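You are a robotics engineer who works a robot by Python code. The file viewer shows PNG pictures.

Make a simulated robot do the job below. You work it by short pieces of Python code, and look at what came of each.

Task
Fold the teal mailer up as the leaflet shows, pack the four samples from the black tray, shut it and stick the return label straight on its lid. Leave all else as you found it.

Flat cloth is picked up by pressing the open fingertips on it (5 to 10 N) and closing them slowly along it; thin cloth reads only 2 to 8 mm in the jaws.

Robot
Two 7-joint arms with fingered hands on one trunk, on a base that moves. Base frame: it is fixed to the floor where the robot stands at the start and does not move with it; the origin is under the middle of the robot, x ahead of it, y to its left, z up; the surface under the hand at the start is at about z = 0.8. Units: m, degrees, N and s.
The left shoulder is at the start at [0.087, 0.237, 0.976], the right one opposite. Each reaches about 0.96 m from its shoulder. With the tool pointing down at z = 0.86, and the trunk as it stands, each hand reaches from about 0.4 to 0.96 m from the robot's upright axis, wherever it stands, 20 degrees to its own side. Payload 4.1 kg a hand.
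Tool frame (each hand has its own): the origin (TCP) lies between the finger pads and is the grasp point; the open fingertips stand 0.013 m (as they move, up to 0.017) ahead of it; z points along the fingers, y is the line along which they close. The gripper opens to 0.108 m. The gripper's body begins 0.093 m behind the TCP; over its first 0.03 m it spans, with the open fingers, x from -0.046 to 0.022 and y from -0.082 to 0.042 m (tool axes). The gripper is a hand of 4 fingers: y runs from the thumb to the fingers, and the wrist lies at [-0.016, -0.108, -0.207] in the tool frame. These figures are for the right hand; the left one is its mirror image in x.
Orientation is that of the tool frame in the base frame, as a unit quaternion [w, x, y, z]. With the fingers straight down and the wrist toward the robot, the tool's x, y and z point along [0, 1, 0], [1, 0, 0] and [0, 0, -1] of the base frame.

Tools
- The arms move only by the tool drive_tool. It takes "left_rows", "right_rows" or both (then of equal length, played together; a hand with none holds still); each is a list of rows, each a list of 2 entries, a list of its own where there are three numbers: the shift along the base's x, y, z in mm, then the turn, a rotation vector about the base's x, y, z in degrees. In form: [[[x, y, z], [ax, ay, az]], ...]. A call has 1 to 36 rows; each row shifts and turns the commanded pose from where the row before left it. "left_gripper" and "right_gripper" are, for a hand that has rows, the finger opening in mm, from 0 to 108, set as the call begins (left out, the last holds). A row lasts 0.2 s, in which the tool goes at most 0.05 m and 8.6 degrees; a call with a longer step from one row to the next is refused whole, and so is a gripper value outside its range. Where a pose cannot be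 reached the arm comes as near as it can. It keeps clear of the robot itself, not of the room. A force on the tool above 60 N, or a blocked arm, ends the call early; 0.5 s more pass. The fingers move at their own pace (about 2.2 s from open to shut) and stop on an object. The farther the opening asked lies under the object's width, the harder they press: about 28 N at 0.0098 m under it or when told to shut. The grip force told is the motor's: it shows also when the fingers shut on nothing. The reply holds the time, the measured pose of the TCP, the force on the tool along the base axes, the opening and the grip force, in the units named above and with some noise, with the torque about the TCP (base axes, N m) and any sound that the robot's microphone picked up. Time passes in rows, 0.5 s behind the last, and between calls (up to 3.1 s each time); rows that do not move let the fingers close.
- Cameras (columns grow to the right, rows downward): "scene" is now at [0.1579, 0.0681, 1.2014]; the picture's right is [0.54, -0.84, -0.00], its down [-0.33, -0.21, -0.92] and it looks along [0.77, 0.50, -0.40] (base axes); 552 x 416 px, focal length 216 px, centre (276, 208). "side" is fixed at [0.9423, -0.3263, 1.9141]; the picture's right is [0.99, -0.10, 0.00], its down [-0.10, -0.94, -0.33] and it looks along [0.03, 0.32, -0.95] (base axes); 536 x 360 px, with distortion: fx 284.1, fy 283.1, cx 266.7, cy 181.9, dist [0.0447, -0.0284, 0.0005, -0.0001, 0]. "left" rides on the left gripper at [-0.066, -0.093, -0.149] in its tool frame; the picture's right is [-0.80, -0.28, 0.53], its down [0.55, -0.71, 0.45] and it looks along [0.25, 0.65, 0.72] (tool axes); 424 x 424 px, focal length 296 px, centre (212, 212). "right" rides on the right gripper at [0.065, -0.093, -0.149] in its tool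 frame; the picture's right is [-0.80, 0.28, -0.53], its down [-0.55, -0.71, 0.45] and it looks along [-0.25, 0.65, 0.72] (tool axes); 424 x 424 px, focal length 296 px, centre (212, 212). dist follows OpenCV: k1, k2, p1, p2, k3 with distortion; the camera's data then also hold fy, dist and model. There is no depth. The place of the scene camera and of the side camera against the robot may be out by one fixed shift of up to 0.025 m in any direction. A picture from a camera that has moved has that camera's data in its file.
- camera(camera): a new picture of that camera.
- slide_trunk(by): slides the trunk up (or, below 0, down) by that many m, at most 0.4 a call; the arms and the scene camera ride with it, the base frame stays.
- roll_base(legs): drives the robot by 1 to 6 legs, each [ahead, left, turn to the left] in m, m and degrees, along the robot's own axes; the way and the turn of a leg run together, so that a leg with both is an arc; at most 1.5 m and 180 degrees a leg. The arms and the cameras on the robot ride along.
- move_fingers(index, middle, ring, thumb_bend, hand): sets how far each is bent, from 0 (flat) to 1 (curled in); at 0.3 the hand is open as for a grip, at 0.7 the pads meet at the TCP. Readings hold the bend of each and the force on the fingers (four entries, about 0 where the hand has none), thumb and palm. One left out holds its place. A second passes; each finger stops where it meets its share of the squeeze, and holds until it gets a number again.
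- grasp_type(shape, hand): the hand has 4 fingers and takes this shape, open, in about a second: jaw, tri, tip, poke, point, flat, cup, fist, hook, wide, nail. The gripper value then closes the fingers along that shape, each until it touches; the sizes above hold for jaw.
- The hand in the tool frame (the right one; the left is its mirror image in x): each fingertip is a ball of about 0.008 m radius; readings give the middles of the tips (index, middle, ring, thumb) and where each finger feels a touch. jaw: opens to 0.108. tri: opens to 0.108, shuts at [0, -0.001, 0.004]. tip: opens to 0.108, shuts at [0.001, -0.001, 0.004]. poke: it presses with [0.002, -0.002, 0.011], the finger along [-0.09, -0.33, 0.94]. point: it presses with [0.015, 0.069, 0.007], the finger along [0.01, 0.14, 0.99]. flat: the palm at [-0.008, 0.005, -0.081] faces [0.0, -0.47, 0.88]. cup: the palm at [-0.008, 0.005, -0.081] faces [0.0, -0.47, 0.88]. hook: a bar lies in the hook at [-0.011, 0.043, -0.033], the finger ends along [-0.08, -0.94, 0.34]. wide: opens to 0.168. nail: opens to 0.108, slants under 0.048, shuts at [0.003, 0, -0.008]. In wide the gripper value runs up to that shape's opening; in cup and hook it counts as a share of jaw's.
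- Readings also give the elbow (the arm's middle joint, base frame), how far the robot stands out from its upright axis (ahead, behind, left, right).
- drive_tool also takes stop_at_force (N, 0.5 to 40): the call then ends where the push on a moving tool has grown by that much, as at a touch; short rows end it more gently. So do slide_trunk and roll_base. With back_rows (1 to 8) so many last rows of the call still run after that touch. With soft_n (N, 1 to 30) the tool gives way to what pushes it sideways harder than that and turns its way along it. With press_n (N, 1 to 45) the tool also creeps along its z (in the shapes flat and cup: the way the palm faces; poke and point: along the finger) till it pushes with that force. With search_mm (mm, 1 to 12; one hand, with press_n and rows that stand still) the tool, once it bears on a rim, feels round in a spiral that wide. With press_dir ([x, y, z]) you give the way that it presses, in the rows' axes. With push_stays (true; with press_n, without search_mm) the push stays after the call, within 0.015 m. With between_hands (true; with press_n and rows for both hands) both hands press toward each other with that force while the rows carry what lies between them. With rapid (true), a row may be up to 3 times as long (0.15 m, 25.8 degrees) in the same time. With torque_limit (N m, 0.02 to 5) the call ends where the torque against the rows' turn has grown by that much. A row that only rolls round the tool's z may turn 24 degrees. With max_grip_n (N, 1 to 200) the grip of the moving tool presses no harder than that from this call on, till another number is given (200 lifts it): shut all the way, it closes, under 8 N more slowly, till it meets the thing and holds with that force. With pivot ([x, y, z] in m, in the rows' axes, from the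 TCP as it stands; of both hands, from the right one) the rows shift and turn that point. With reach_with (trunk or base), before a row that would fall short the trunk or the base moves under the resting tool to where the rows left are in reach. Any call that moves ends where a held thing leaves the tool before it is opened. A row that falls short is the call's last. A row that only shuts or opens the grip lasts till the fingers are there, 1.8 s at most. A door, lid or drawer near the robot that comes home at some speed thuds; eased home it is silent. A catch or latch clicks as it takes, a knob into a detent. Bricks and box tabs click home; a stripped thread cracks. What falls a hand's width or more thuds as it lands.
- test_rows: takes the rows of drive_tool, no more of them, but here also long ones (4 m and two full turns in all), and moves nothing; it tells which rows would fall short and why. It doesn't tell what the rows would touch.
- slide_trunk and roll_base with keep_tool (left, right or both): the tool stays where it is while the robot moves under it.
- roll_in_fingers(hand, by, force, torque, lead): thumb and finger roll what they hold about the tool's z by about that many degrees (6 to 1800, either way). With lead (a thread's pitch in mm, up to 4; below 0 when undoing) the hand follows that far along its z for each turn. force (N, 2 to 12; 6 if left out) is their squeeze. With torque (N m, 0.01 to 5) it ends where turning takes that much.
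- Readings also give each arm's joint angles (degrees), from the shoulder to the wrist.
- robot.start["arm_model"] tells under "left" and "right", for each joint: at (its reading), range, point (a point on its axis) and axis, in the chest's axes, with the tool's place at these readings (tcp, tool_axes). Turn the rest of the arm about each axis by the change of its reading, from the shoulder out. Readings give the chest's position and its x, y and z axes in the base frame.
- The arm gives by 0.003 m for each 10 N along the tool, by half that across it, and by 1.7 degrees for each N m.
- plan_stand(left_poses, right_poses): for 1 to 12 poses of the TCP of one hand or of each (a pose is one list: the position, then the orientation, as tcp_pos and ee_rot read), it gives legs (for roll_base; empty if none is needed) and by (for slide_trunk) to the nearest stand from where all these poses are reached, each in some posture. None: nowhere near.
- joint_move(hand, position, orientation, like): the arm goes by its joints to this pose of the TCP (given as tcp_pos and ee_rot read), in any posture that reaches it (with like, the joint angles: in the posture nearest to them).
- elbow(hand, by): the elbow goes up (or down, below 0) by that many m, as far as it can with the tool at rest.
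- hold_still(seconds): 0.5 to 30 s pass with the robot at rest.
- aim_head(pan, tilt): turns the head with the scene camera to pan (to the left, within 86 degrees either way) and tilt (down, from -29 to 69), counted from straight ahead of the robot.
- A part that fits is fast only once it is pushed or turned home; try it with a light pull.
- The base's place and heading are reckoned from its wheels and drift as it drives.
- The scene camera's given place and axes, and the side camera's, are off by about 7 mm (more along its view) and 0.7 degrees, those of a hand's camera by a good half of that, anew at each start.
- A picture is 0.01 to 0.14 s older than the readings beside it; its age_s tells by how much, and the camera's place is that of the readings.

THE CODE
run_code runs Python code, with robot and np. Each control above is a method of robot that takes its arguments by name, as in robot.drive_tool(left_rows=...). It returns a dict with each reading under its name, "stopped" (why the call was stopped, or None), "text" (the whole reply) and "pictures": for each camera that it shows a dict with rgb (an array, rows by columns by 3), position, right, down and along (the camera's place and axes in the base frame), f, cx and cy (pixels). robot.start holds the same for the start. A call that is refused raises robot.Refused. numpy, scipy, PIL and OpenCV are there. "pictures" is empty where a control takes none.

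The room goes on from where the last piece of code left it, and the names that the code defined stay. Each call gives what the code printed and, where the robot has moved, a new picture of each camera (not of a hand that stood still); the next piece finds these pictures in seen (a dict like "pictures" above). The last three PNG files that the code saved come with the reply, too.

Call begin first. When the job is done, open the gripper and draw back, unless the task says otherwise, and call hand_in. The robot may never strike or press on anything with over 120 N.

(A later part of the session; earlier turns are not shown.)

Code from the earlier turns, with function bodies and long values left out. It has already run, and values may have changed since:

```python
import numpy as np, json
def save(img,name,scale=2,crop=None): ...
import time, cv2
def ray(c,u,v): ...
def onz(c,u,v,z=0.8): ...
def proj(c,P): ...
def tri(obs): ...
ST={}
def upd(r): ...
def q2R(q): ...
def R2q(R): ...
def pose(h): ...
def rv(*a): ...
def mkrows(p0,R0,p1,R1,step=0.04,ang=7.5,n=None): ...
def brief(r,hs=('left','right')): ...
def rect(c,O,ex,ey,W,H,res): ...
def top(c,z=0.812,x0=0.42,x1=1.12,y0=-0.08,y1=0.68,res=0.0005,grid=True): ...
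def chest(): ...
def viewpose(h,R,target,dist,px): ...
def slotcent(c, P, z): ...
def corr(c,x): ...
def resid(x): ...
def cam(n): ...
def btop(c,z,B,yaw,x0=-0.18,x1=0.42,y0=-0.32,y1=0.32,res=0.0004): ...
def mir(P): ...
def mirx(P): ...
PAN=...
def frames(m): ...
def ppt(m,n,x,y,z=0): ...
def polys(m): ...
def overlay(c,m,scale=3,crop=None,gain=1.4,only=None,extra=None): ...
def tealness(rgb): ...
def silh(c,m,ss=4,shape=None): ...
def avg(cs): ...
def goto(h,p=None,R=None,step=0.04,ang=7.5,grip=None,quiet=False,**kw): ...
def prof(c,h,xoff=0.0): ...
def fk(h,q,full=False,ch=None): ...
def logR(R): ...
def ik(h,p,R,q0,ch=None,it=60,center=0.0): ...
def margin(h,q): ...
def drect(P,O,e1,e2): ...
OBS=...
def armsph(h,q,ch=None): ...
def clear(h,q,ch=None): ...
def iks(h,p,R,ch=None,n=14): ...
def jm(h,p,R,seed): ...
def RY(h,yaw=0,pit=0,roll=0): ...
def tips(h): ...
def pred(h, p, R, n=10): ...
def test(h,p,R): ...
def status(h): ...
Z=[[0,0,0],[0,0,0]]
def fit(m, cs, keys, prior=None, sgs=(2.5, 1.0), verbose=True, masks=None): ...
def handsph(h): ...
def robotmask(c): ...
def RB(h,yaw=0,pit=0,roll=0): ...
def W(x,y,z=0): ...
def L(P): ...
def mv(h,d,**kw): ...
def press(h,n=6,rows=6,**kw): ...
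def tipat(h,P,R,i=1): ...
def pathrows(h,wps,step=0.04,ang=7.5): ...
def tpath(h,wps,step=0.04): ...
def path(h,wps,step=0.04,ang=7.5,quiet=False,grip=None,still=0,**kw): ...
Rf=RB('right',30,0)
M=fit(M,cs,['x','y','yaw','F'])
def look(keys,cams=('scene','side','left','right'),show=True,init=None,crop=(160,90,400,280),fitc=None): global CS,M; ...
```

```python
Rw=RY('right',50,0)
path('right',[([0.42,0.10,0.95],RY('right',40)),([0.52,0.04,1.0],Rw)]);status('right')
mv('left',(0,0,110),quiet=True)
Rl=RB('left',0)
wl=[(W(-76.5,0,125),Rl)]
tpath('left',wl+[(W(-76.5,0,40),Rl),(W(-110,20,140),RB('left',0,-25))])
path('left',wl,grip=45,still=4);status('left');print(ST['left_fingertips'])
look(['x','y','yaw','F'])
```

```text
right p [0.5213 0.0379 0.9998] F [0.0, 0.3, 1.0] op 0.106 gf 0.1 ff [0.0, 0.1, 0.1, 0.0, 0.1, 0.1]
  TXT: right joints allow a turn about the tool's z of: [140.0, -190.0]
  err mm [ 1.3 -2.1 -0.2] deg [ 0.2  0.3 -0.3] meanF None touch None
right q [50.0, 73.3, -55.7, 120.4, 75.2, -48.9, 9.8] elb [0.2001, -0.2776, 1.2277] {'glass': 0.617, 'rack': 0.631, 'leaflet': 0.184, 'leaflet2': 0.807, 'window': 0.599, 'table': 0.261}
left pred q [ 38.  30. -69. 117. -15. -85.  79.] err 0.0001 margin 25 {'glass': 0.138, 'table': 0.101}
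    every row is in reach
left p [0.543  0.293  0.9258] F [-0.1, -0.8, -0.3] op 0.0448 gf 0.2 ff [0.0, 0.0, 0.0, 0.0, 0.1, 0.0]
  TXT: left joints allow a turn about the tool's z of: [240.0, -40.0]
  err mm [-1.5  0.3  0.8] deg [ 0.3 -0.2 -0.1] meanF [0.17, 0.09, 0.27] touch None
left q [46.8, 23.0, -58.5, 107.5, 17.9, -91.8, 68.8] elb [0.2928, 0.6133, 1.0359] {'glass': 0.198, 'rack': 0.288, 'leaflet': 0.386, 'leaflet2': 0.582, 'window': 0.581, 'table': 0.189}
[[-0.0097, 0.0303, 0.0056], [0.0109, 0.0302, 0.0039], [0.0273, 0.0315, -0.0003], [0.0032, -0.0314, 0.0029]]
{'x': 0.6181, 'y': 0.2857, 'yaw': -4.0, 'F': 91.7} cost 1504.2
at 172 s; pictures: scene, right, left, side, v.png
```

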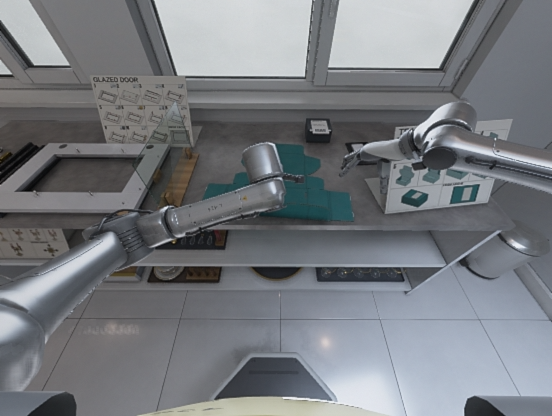

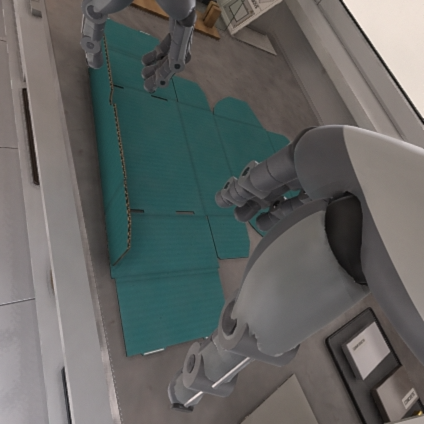

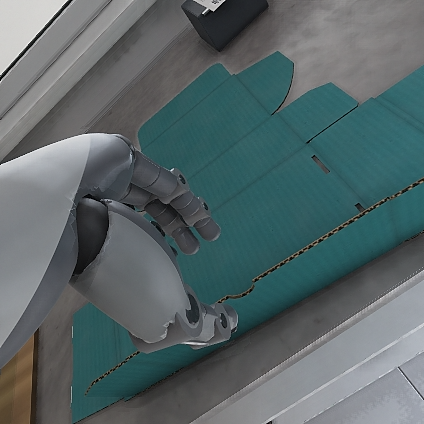

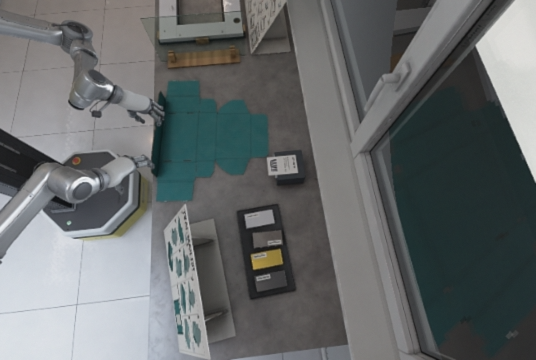

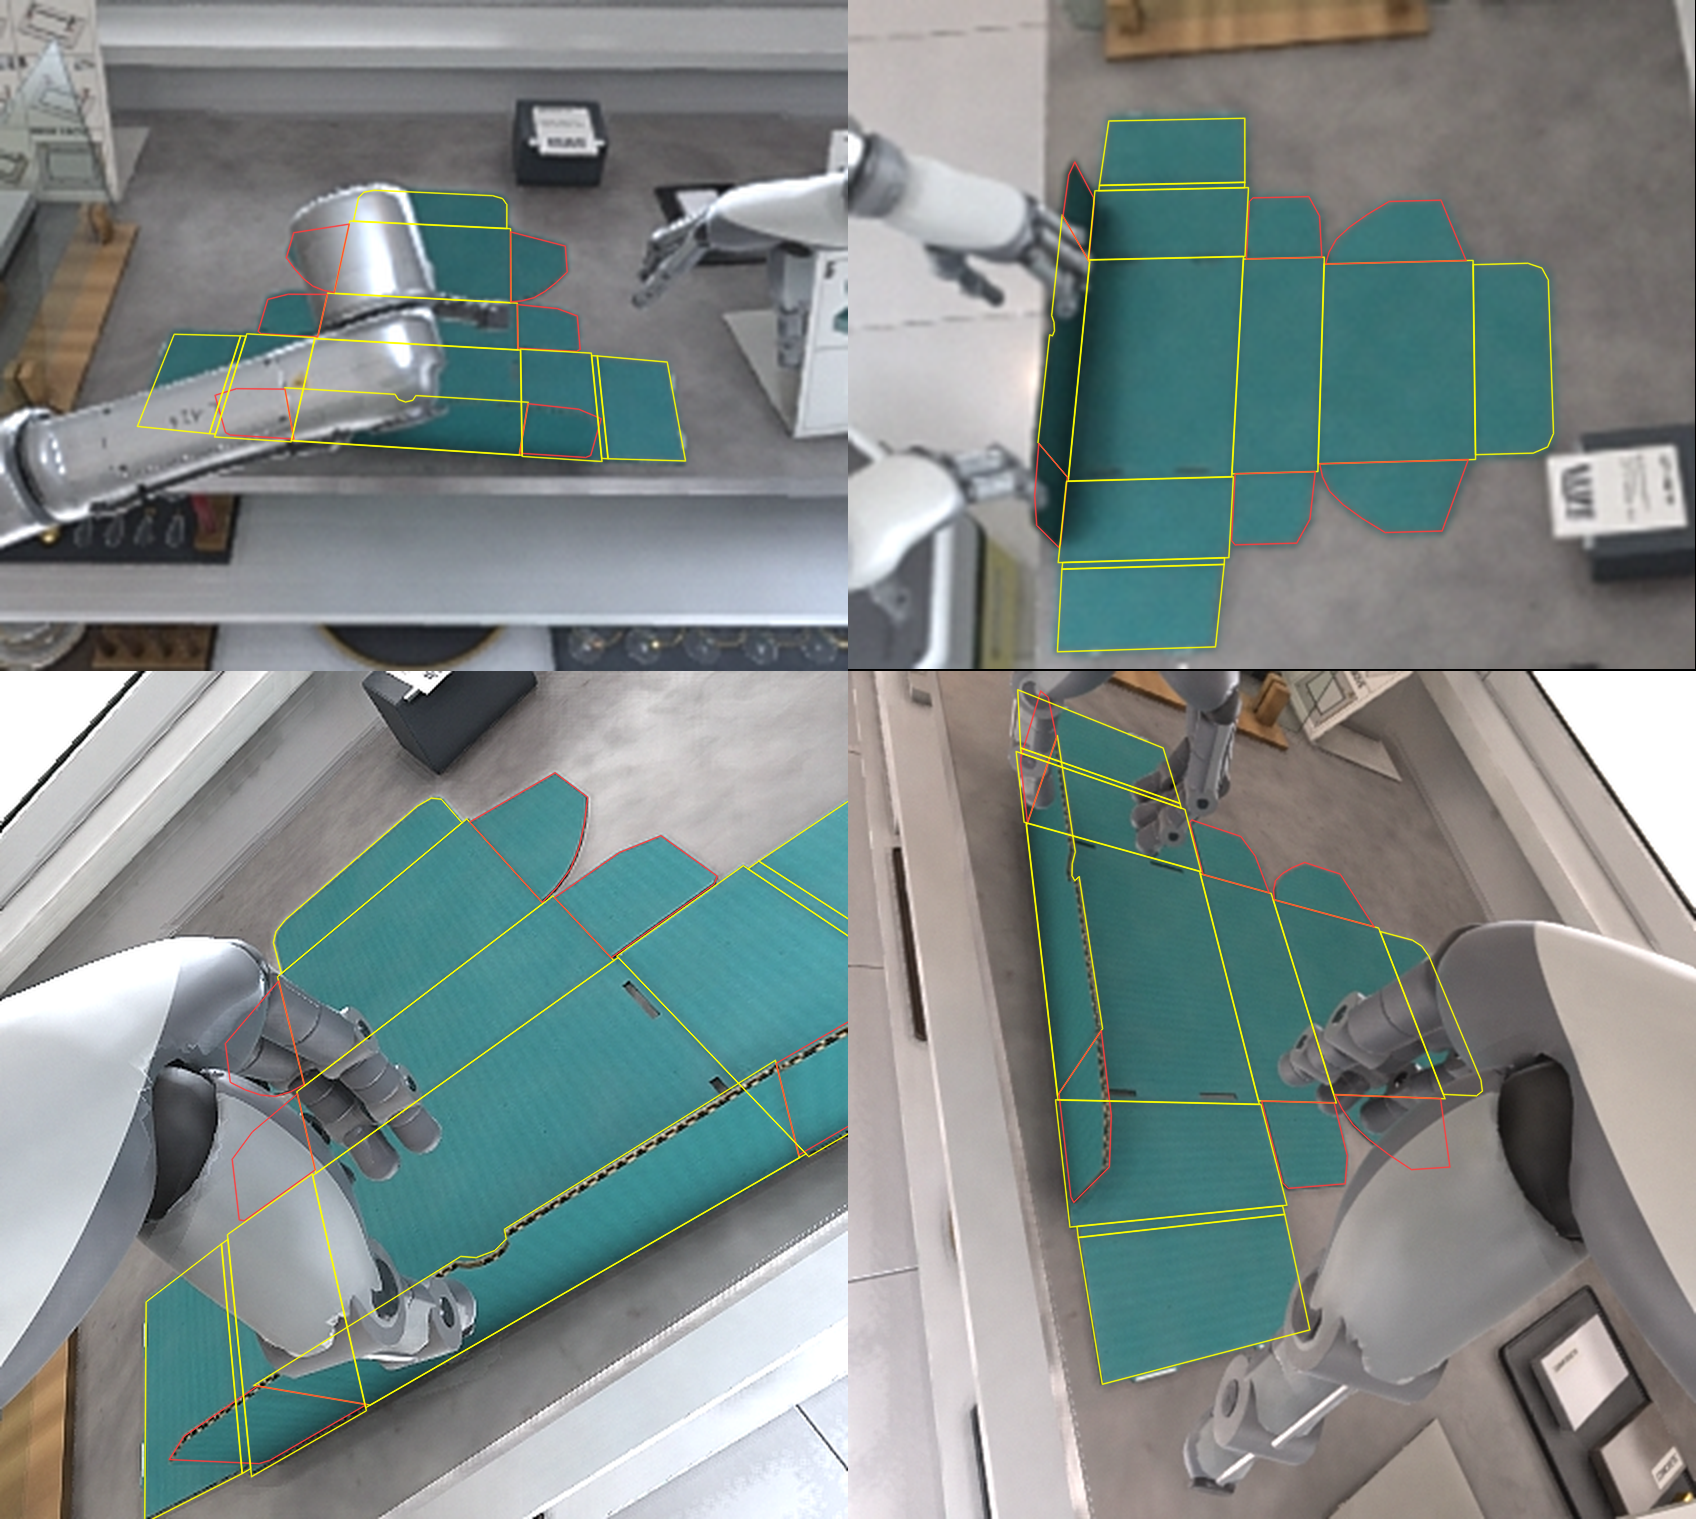

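```python
def fit(m,cs,keys,sgs=(2.5,1.0),verbose=True):
    m=dict(m);sc={k:(0.002 if k in('x','y','z') else 1.0 if k in('yaw','pitch','roll') else 2.0) for k in keys}
    data=[]
    for i,c in enumerate(cs):
        t=tealness(c['rgb'])
        if (t>0.12).sum()<50:continue
        hi=np.percentile(t[t>0.12],40);t=np.clip((t-0.04)/(hi*0.8-0.04),0,1)
        t=cv2.morphologyEx(t.astype(np.float32),cv2.MORPH_CLOSE,np.ones((3,3))) if c['rgb'].shape[0]==424 else t
        data.append((c,t,~robotmask(c)))
    x0=np.array([m.get(k,0)/sc[k] for k in keys]);x=x0.copy()
    def mk(x):
        mm=dict(m);mm.update({k:float(x[i]*sc[k]) for i,k in enumerate(keys)});return mm
    for sg in sgs:
        tg=[cv2.GaussianBlur(t,(0,0),sg) for c,t,_ in data]
        for it in range(10):
            rois=[]
            for c,t,ok in data:
                s_=(silh(c,mk(x),2)>0.5).astype(np.uint8);k=np.ones((int(4*sg)+1,)*2)
                rois.append((cv2.dilate(s_,k)!=cv2.erode(s_,k))&ok)
            def f(x):
                mm=mk(x);return np.concatenate([(cv2.GaussianBlur(silh(c,mm,3),(0,0),sg)-g)[roi]*(0.6 if c['rgb'].shape[0]==424 else 1) for (c,t,_),g,roi in zip(data,tg,rois)]+[(x-x0)*0.05])
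            r0=f(x);E=np.eye(len(x))*0.4;J=np.array([(f(x+e)-f(x-e))/0.8 for e in E]).T
            w=1/(1+(r0/0.35)**2);dx=-np.linalg.solve((J.T*w)@J+0.02*np.eye(len(x)),(J.T*w)@r0);dx=np.clip(dx,-4,4);x=x+dx
            if np.abs(dx).max()<0.1:break
    m=mk(x)
    if verbose:print({k:round(m[k],4 if k in 'xyz' else 1) for k in keys},'rms',round(float(np.sqrt((r0**2).mean())),3))
    return m
M=fit(M,list(CS.values()),['x','y','yaw','F'])
path('left',[(W(-76.5,0,40),RB('left',0))],step=0.015,stop_at_force=5)
r=upd(robot.drive_tool(left_rows=[Z]*8,left_gripper=0,max_grip_n=18));brief(r,('left',));print(ST['left_fingertips'],ST.get('left_touch'))
p0,R0=pose('left')
path('left',[(p0+[-0.02,0,0.06],RB('left',0,-12))],step=0.01,still=3)
look(['x','y','z','yaw','pitch','F','B','lid'],init={'pitch':10,'z':0.845,'x':0.60,'B':5,'lid':5,'F':80})
```

```text
{'x': 0.6183, 'y': 0.286, 'yaw': -4.1, 'F': 91.9} rms 0.126
left p [0.5418 0.2902 0.8395] F [-1.2, -0.5, 0.1] op 0.0448 gf 0.1 ff [0.0, 0.0, 0.1, 0.1, 0.0, 0.0]
  TXT: left joints allow a turn about the tool's z of: [230.0, -70.0]
  err mm [-0.2 -1.2 -0.5] deg [ 0.   0.  -0.2] meanF None touch None
left p [0.5418 0.2902 0.8396] F [-0.8, -0.2, -0.1] op 0.0 gf 17.9 ff [9.0, 4.4, 3.5, 0.0, 16.9, 0.0]
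  TXT: left joints allow a turn about the tool's z of: [230.0, -70.0]
[[-0.0081, 0.004, 0.0033], [0.011, 0.004, 0.0041], [0.0284, 0.0034, -0.0002], [-0.0018, -0.0104, 0.003]] [[-0.0079, -0.0006, 0.0043], [0.0102, -0.0006, 0.0039], [0.0278, -0.0024, 0.0008], [-0.0008, -0.0041, 0.0035]]
left p [0.5206 0.2908 0.9003] F [0.0, -0.3, -0.7] op 0.0 gf 17.5 ff [9.8, 3.8, 3.4, 0.0, 17.2, 0.0]
  TXT: left joints allow a turn about the tool's z of: [90.0, -60.0]
  err mm [-1.2  0.6  0.7] deg [-0.1  0.1  0.3] meanF [0.05, -0.01, -0.88] touch [[-0.0084, -0.0001, 0.0034], [0.0092, -0.0017, 0.0028], [0.0265, -0.0023, -0.0009], [-0.0006, -0.0044, 0.0036]]
{'x': 0.5983, 'y': 0.2917, 'z': 0.8482, 'yaw': 0.9, 'pitch': 8.3, 'F': 77.1, 'B': 1.2, 'lid': 0.2} rms 0.159
at 182 s; pictures: scene, left, side, v.png
```

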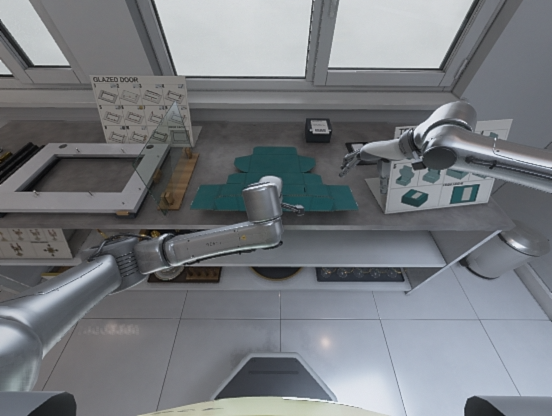

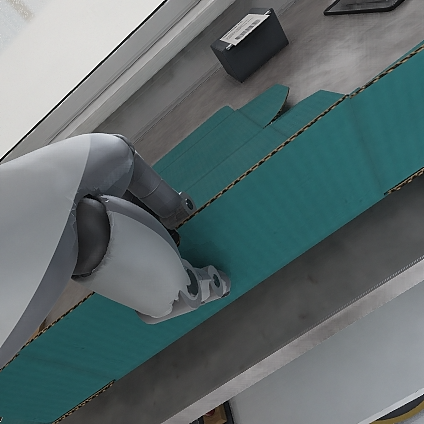

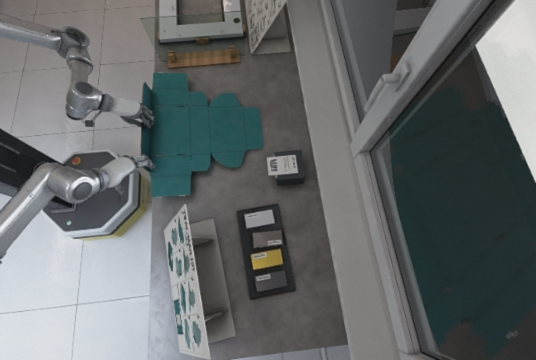

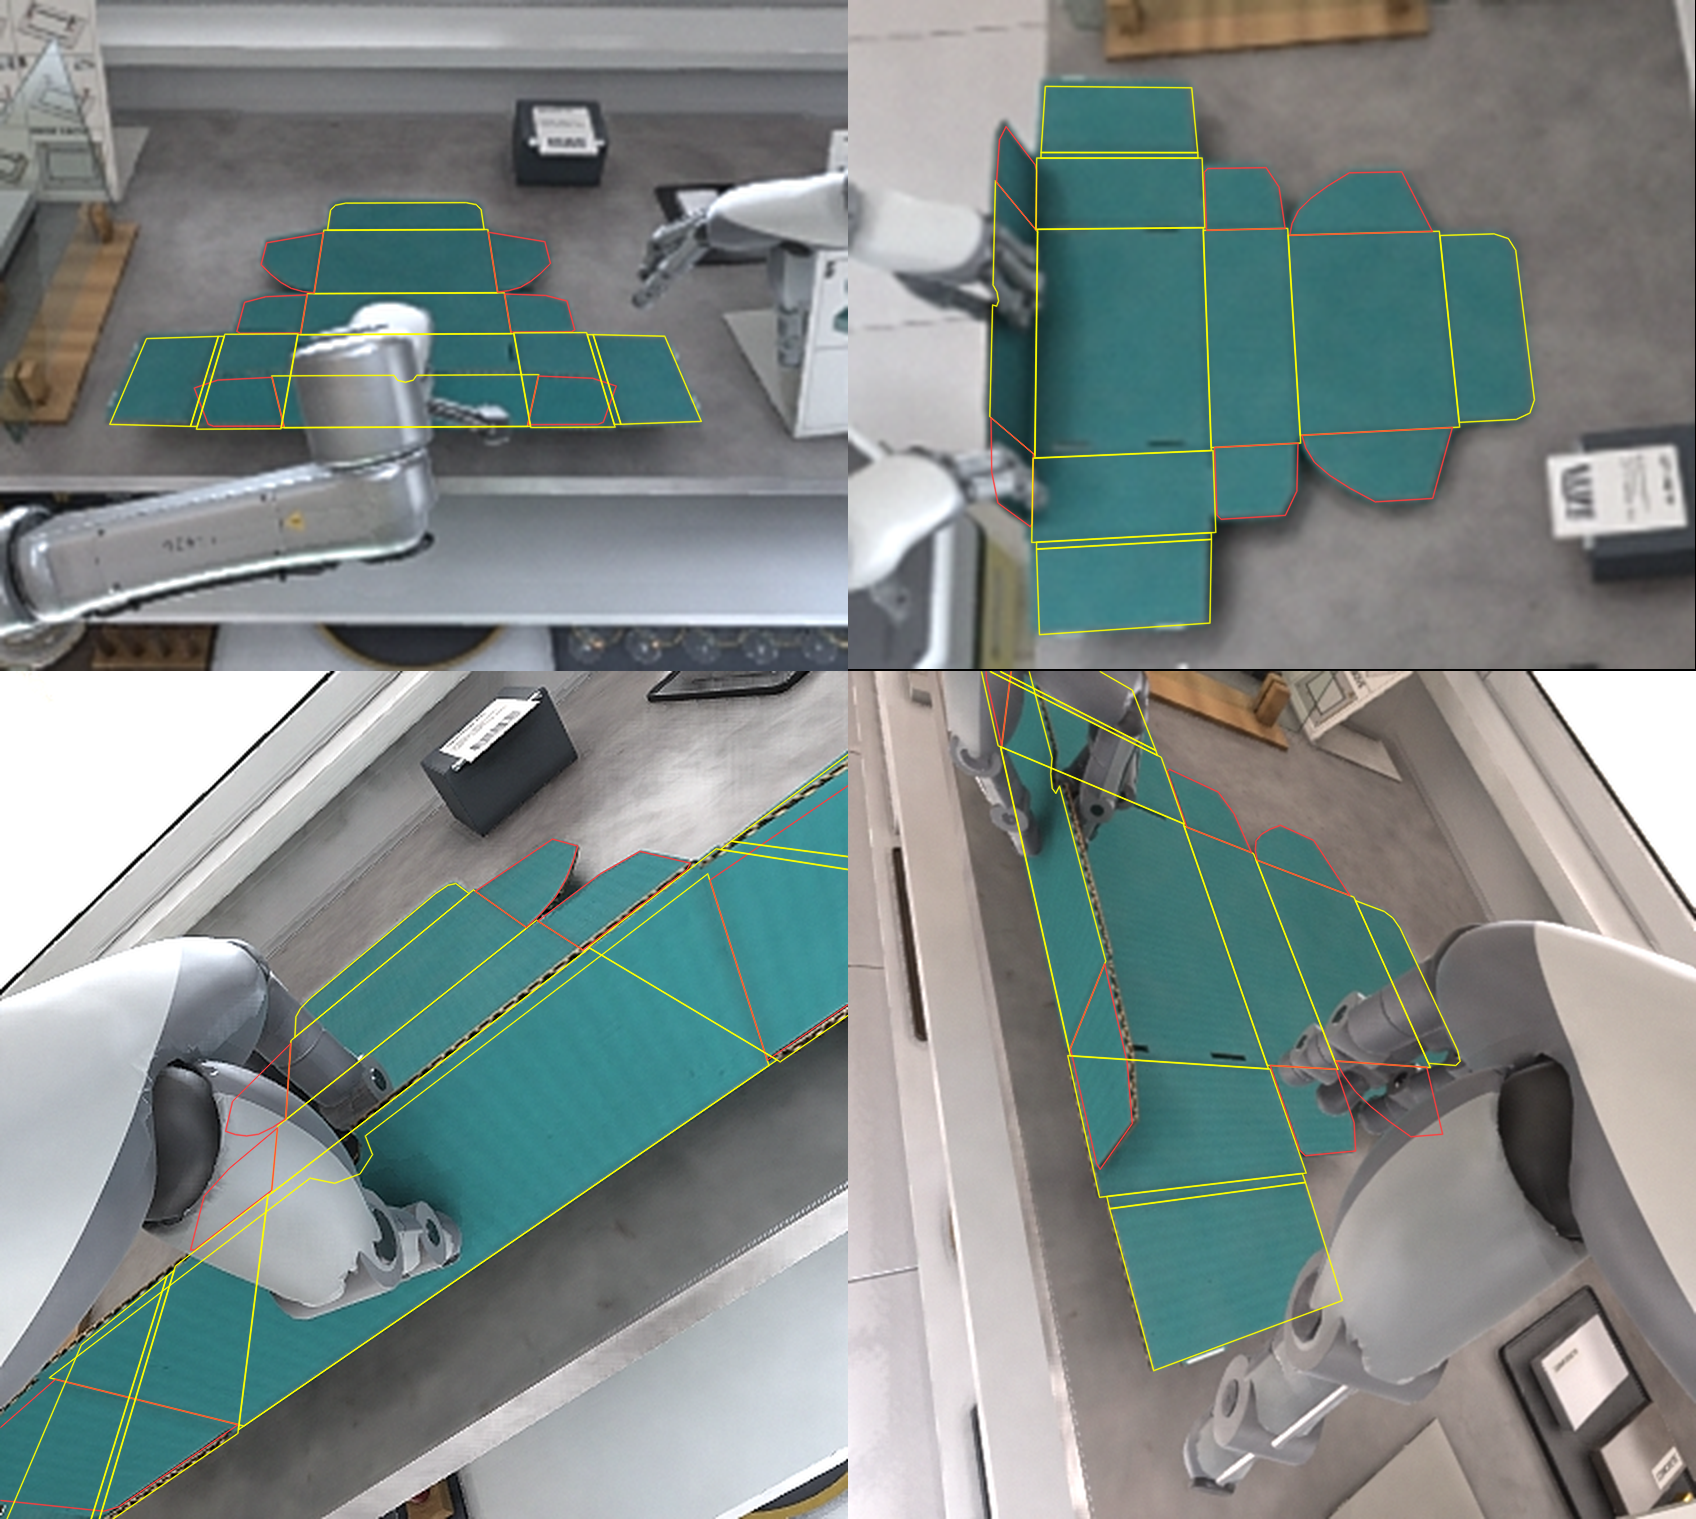

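```python
p0,R0=pose('left')
path('left',[(p0+[0.0,0.015,0.075],rv(0,0,-3)@RY('left',0,4))],step=0.01,still=3)
upd(robot.grasp_type(shape='flat',hand='right'))
look(['x','y','z','yaw','pitch','F','B','lid'],init={'pitch':17.5,'z':0.912,'x':0.585,'y':0.308,'F':80,'yaw':2})
print(ST['right_fingertips'])
for n,x,y in(('wR',222,-181),('wR',275,-181),('lid',235,-109),('eBR',140,-189),('sR',78,-202),('iR',70,-287),('T',382,0)):print(n,ppt(M,n,x,y))
```

```text
left p [0.5232 0.3042 0.9737] F [-0.3, 0.1, -0.7] op 0.0 gf 17.9 ff [9.4, 3.8, 2.6, 0.1, 15.9, 0.0]
  TXT: left joints allow a turn about the tool's z of: [240.0, -20.0]
  err mm [ 2.6 -1.6 -1.6] deg [-0.3  0.1  0. ] meanF [-0.18, -0.27, -0.65] touch [[-0.0079, -0.0008, 0.0037], [0.0094, -0.0015, 0.0036], [0.0259, -0.0035, -0.0011], [-0.0001, -0.004, 0.0023]]
{'x': 0.5874, 'y': 0.3072, 'z': 0.9092, 'yaw': 1.6, 'pitch': 19.0, 'F': 78.4, 'B': 2.2, 'lid': 0.6} rms 0.175
[[0.0112, 0.0985, -0.02], [-0.0115, 0.11, -0.0161], [-0.0349, 0.102, -0.0219], [0.0129, 0.0479, -0.0254]]
wR [0.8041 0.1321 0.8431]
wR [0.855  0.1335 0.8284]
lid [0.8147 0.2044 0.8395]
eBR [0.7257 0.1219 0.866 ]
sR [0.6667 0.1073 0.8839]
iR [0.6614 0.0222 0.8865]
T [0.9529 0.3172 0.7986]
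at 186 s; pictures: scene, right, left, side, v.png
```

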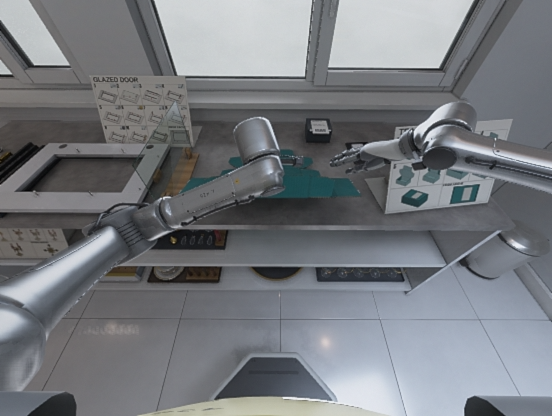

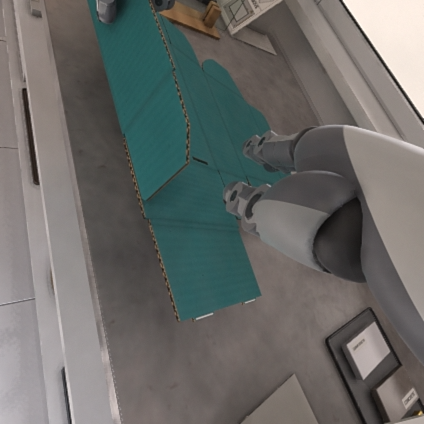

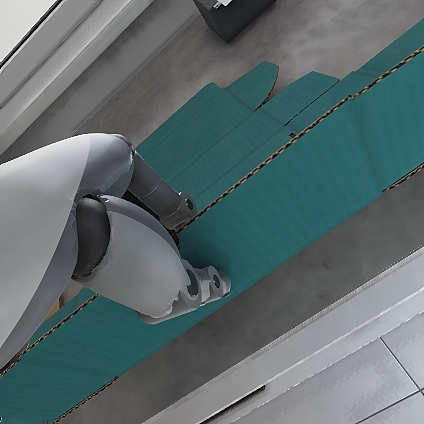

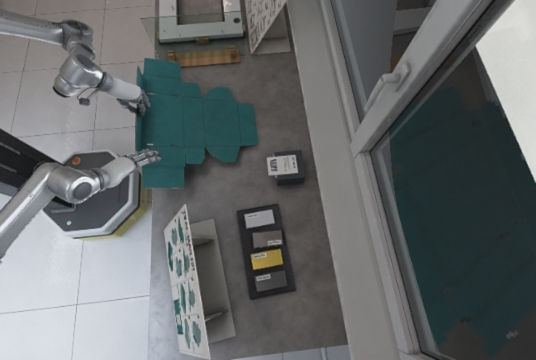

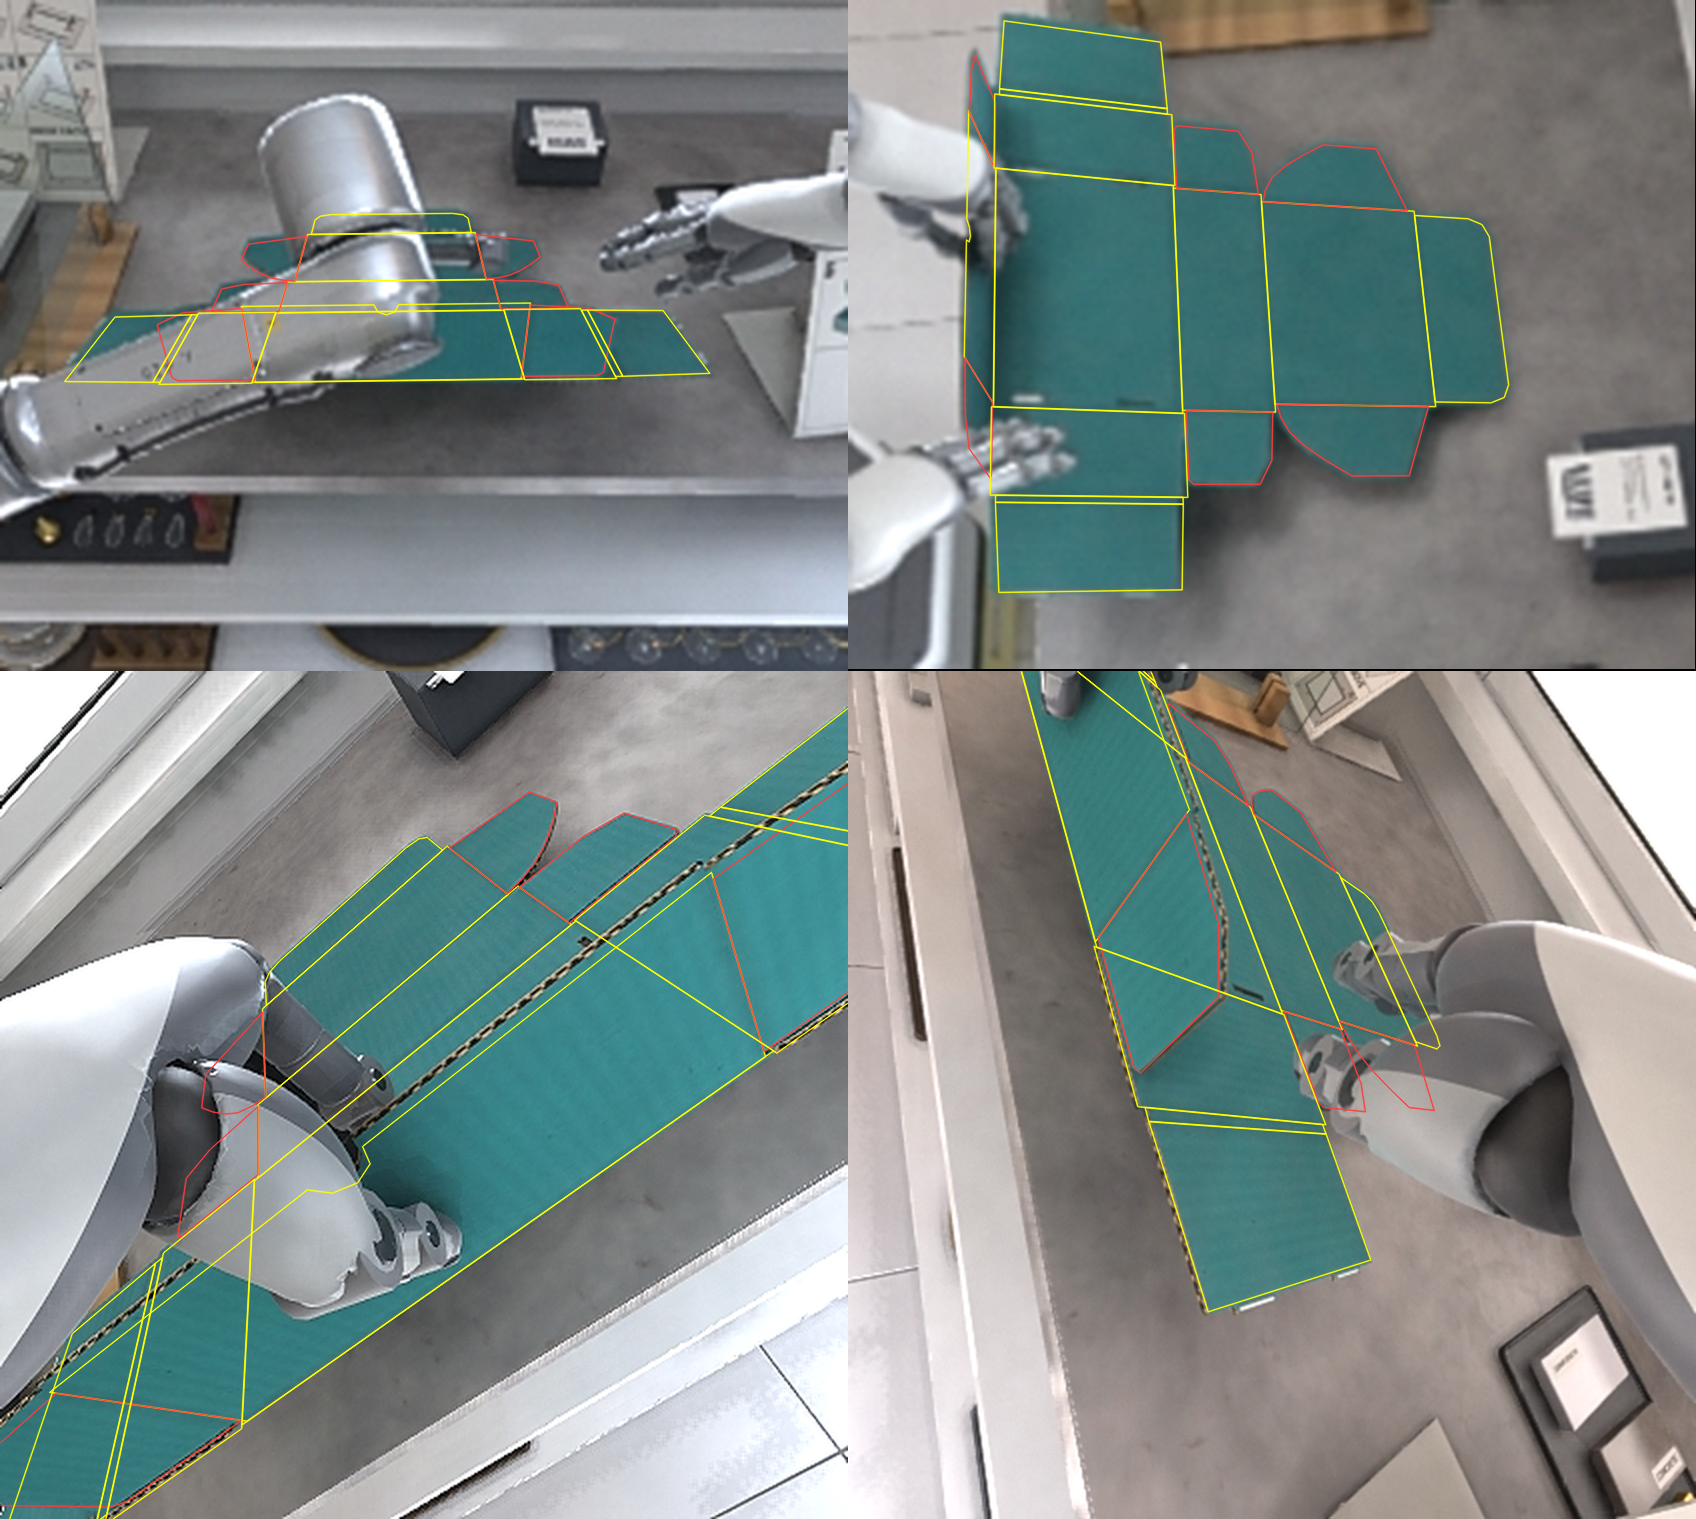

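```python
def dpoly(P,m,n,T=None):
    R,t=(T or frames(m))[n];Q=(np.asarray(P)-t)@R*1000;poly=np.array(PAN[n][3],np.float32)
    d=np.array([max(0,-cv2.pointPolygonTest(poly,(float(a),float(b)),True)) for a,b,_ in Q]);return np.sqrt(d**2+Q[:,2]**2)/1000
def handmodel(h,p,R,T=None):
    sg=1 if h=='right' else -1;T=np.array(ST[h+'_fingertips'] if T is None else T);S=[];N=[]
    bases=np.array([(0.011,0.037,-0.083),(-0.011,0.042,-0.08),(-0.033,0.037,-0.083),(0.008,-0.03,-0.1)])*[sg,1,1]
    for k,(b,t) in enumerate(zip(bases,T)):
        l1,l2=((0.052,0.042) if k<3 else (0.06,0.056));d=t-b;D=np.linalg.norm(d);e=d/D
        nrm=np.array([0,e[2],-e[1]])*(1 if k<3 else -1);nrm/=np.linalg.norm(nrm)
        if D<l1+l2:
            a=(l1*l1-l2*l2+D*D)/(2*D);j=b+e*a+nrm*np.sqrt(max(0,l1*l1-a*a))
        else:j=b+d*l1/(l1+l2)
        for u in(0,0.33,0.66):S.append(np.r_[b+(j-b)*u,0.011 if k<3 else 0.016]);N.append('IMRT'[k]+'p')
        for u in(0,0.25,0.5,0.75,1):S.append(np.r_[j+(t-j)*u,0.011-0.003*u]);N.append('IMRT'[k]+('t' if u==1 else 'd'))
    for t,r,n in(((-0.016,-0.108,-0.207),0.05,'wr'),((-0.016,-0.07,-0.157),0.038,'fl'),((-0.014,-0.035,-0.127),0.026,'pa'),((0.003,0.0,-0.108),0.02,'pa'),((-0.03,0.0,-0.108),0.02,'pa'),((0.005,0.025,-0.093),0.018,'pa'),((-0.032,0.025,-0.093),0.018,'pa'),((0.07,-0.099,-0.158),0.022,'cam')):
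        S.append(np.r_[np.array(t)*[sg,1,1],r]);N.append(n)
    S=np.array(S);S[:,:3]=p+S[:,:3]@R.T;return S,N
def mclear(h,p,R,m=None,T=None,lim=15):
    m=m or M;S,N=handmodel(h,np.asarray(p),R,T);Tf=frames(m);out={}
    for n in PAN:
        d=(dpoly(S[:,:3],m,n,Tf)-S[:,3])*1000-1.5;i=d.argmin()
        if d[i]<lim:out[n]=(N[i],int(round(d[i])))
    d=(drect(S[:,:3],*OBS['table'])-S[:,3])*1000;i=d.argmin()
    if d[i]<lim:out['table']=(N[i],int(round(d[i])))
    return out
mv('left',(-45,12,0),step=0.01,still=0) if False else path('left',[(pose('left')[0]+[-0.045,0.012,0],pose('left')[1])],step=0.01,still=2)
look(['x','y','z','yaw','pitch','B','lid'],init={'x':0.543,'y':0.319,'F':86},show=False)
e=ppt(M,'wR',235,-181);print(e)
Rw=RY('right',55,-3)
tg=np.array([e[0],e[1]+0.035,0.815]);dirw=Rw[:,1]*[1,1,0]
wps=[(tipat('right',tg-dirw*0.06+[0,0,0.14],Rw),Rw),(tipat('right',tg-dirw*0.06+[0,0,0.0],Rw),Rw,0.015),(tipat('right',tg,Rw),Rw,0.008)]
tpath('right',wps)
for w in wps:print(mclear('right',w[0],w[1]))
```

```text
left p [0.4781 0.318  0.9742] F [-0.2, -0.2, 0.3] op 0.0 gf 18.1 ff [9.5, 3.9, 2.3, 0.0, 15.5, 0.0]
  TXT: left joints allow a turn about the tool's z of: [250.0, -80.0]
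  err mm [-0.1  1.7  0.5] deg [0. 0. 0.] meanF [-0.36, -0.23, -0.37] touch [[-0.0077, -0.0014, 0.004], [0.0087, -0.0022, 0.0038], [0.0266, -0.0029, -0.0012], [0.0003, -0.0038, 0.0026]]
{'x': 0.5421, 'y': 0.3223, 'z': 0.9103, 'yaw': 1.9, 'pitch': 19.3, 'B': 2.1, 'lid': 1.0} rms 0.218
[0.772  0.1489 0.8393]
right pred q [ 55.  33. -59.  54.  92. -42. -40.] err 0.0001 margin 31 {'leaflet': 0.014, 'table': 0.05}
    every row is in reach
{}
{'iR': ('Tp', 6), 'table': ('It', 7)}
{'wR': ('Md', -12), 'iR': ('cam', 15), 'table': ('It', 7)}
at 188 s; pictures: scene, left, side
```

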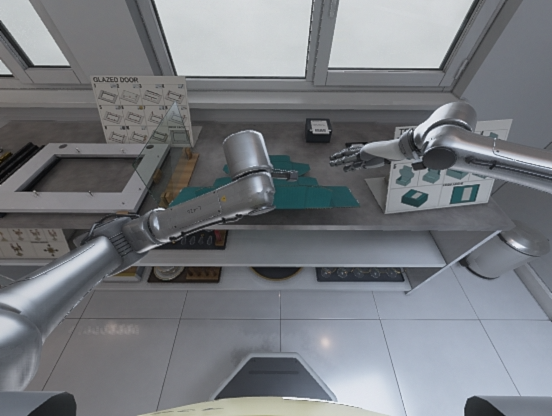

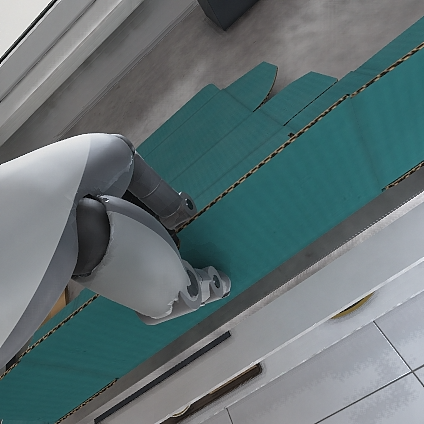

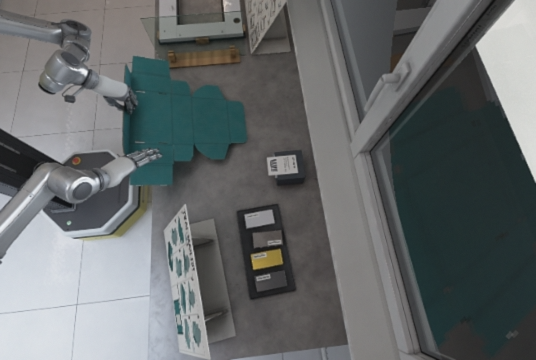

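```python
for yaw,pit in((48,0),(50,5),(55,8),(45,5),(50,10)):
    Rw=RY('right',yaw,pit);dirw=Rw[:,1]*[1,1,0];dirw/=np.linalg.norm(dirw)
    tg=np.array([e[0]+0.005,e[1]+0.03,0.813])
    wps=[(tipat('right',tg-dirw*0.058+[0,0,0.14],Rw),Rw),(tipat('right',tg-dirw*0.058+[0,0,0.0],Rw),Rw,0.015),(tipat('right',tg,Rw),Rw,0.008)]
    print(yaw,pit);tpath('right',wps)
    print([mclear('right',w[0],w[1]) for w in wps])
```

```text
48 0
right pred q [ 55.  35. -64.  62.  80. -40. -19.] err 0.0003 margin 31 {'leaflet': 0.044, 'table': 0.053}
    every row is in reach
[{}, {'eBR': ('Ip', 11), 'iR': ('Tp', -7), 'table': ('Mt', 5)}, {'eBR': ('pa', 15), 'wR': ('Md', -12), 'table': ('Mt', 5)}]
50 5
right pred q [ 58.  34. -64.  58.  82. -46. -22.] err 0.0 margin 32 {'leaflet': 0.043, 'table': 0.062}
    every row is in reach
[{}, {'eBR': ('Ip', 13), 'iR': ('Tp', 6), 'table': ('Mt', 5)}, {'wR': ('Id', -10), 'table': ('Mt', 5)}]
55 8
right pred q [ 61.  30. -64.  49.  88. -51. -33.] err 0.0001 margin 31 {'leaflet': 0.028, 'table': 0.066}
    every row is in reach
[{}, {'table': ('Mt', 5)}, {'wR': ('Id', -11), 'table': ('Mt', 5)}]
45 5
right pred q [ 57.  35. -66.  64.  75. -44.  -9.] err 0.0002 margin 31 {'leaflet': 0.065, 'table': 0.062}
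    every row is in reach
[{}, {'eBR': ('Ip', 4), 'iR': ('Tp', -4), 'table': ('Mt', 5)}, {'eBR': ('Tp', 10), 'wR': ('Id', -10), 'table': ('Mt', 5)}]
50 10
right pred q [ 61.  32. -66.  56.  82. -51. -20.] err 0.0001 margin 32 {'leaflet': 0.052, 'table': 0.069}
    every row is in reach
[{}, {'eBR': ('Ip', 12), 'iR': ('Tp', 13), 'table': ('Mt', 5)}, {'wR': ('Id', -11), 'table': ('Mt', 5)}]
at 188 s; pictures: scene, side
```

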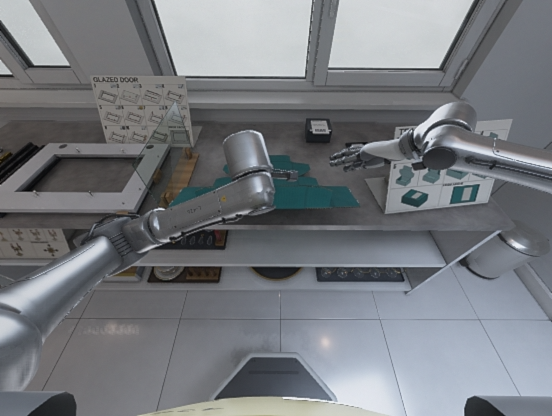

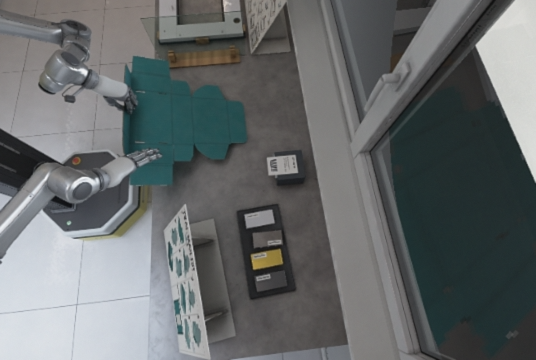

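```python
Rw=RY('right',50,7);dirw=Rw[:,1]*[1,1,0];dirw/=np.linalg.norm(dirw)
tg=np.array([e[0]+0.005,e[1]+0.03,0.814])
wps=[(tipat('right',tg-dirw*0.058+[0,0,0.16],Rw),Rw),(tipat('right',tg-dirw*0.058+[0,0,0.04],Rw),Rw,0.015)]
path('right',wps);status('right')
path('right',[(tipat('right',tg-dirw*0.058,Rw),Rw)],step=0.005,stop_at_force=3);status('right');print(tips('right'))
look(None)
```

```text
right p [0.656  0.0539 0.8467] F [1.0, 0.9, 1.0] op 0.1037 gf 0.1 ff [0.1, 0.0, 0.0, 0.0, 0.0, 0.0]
  TXT: right joints allow a turn about the tool's z of: [150.0, -40.0]
  err mm [-1.1  1.3 -0.6] deg [-0.1 -0.2  0.2] meanF None touch None
right q [55.6, 46.5, -63.4, 77.8, 78.4, -49.9, -12.3] elb [0.3024, -0.1517, 1.1459] {'glass': 0.593, 'rack': 0.559, 'leaflet': 0.062, 'leaflet2': 0.679, 'window': 0.456, 'table': 0.109}
right p [0.6577 0.0511 0.8078] F [0.3, -0.8, 0.1] op 0.1037 gf 0.0 ff [0.0, 0.0, 0.1, 0.0, 0.0, 0.1]
  TXT: right joints allow a turn about the tool's z of: [140.0, -30.0]
  err mm [ 0.6 -1.5  0.5] deg [0.3 0.1 0. ] meanF None touch None
right q [53.6, 43.2, -63.5, 72.1, 79.1, -47.4, -16.7] elb [0.3019, -0.1436, 1.1254] {'glass': 0.595, 'rack': 0.554, 'leaflet': 0.046, 'leaflet2': 0.673, 'window': 0.455, 'table': 0.068}
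[[0.7155 0.141  0.8221]
 [0.7403 0.1329 0.8148]
 [0.7533 0.1108 0.8217]
 [0.683  0.1041 0.8312]]
at 194 s; pictures: scene, right, side, v.png
```

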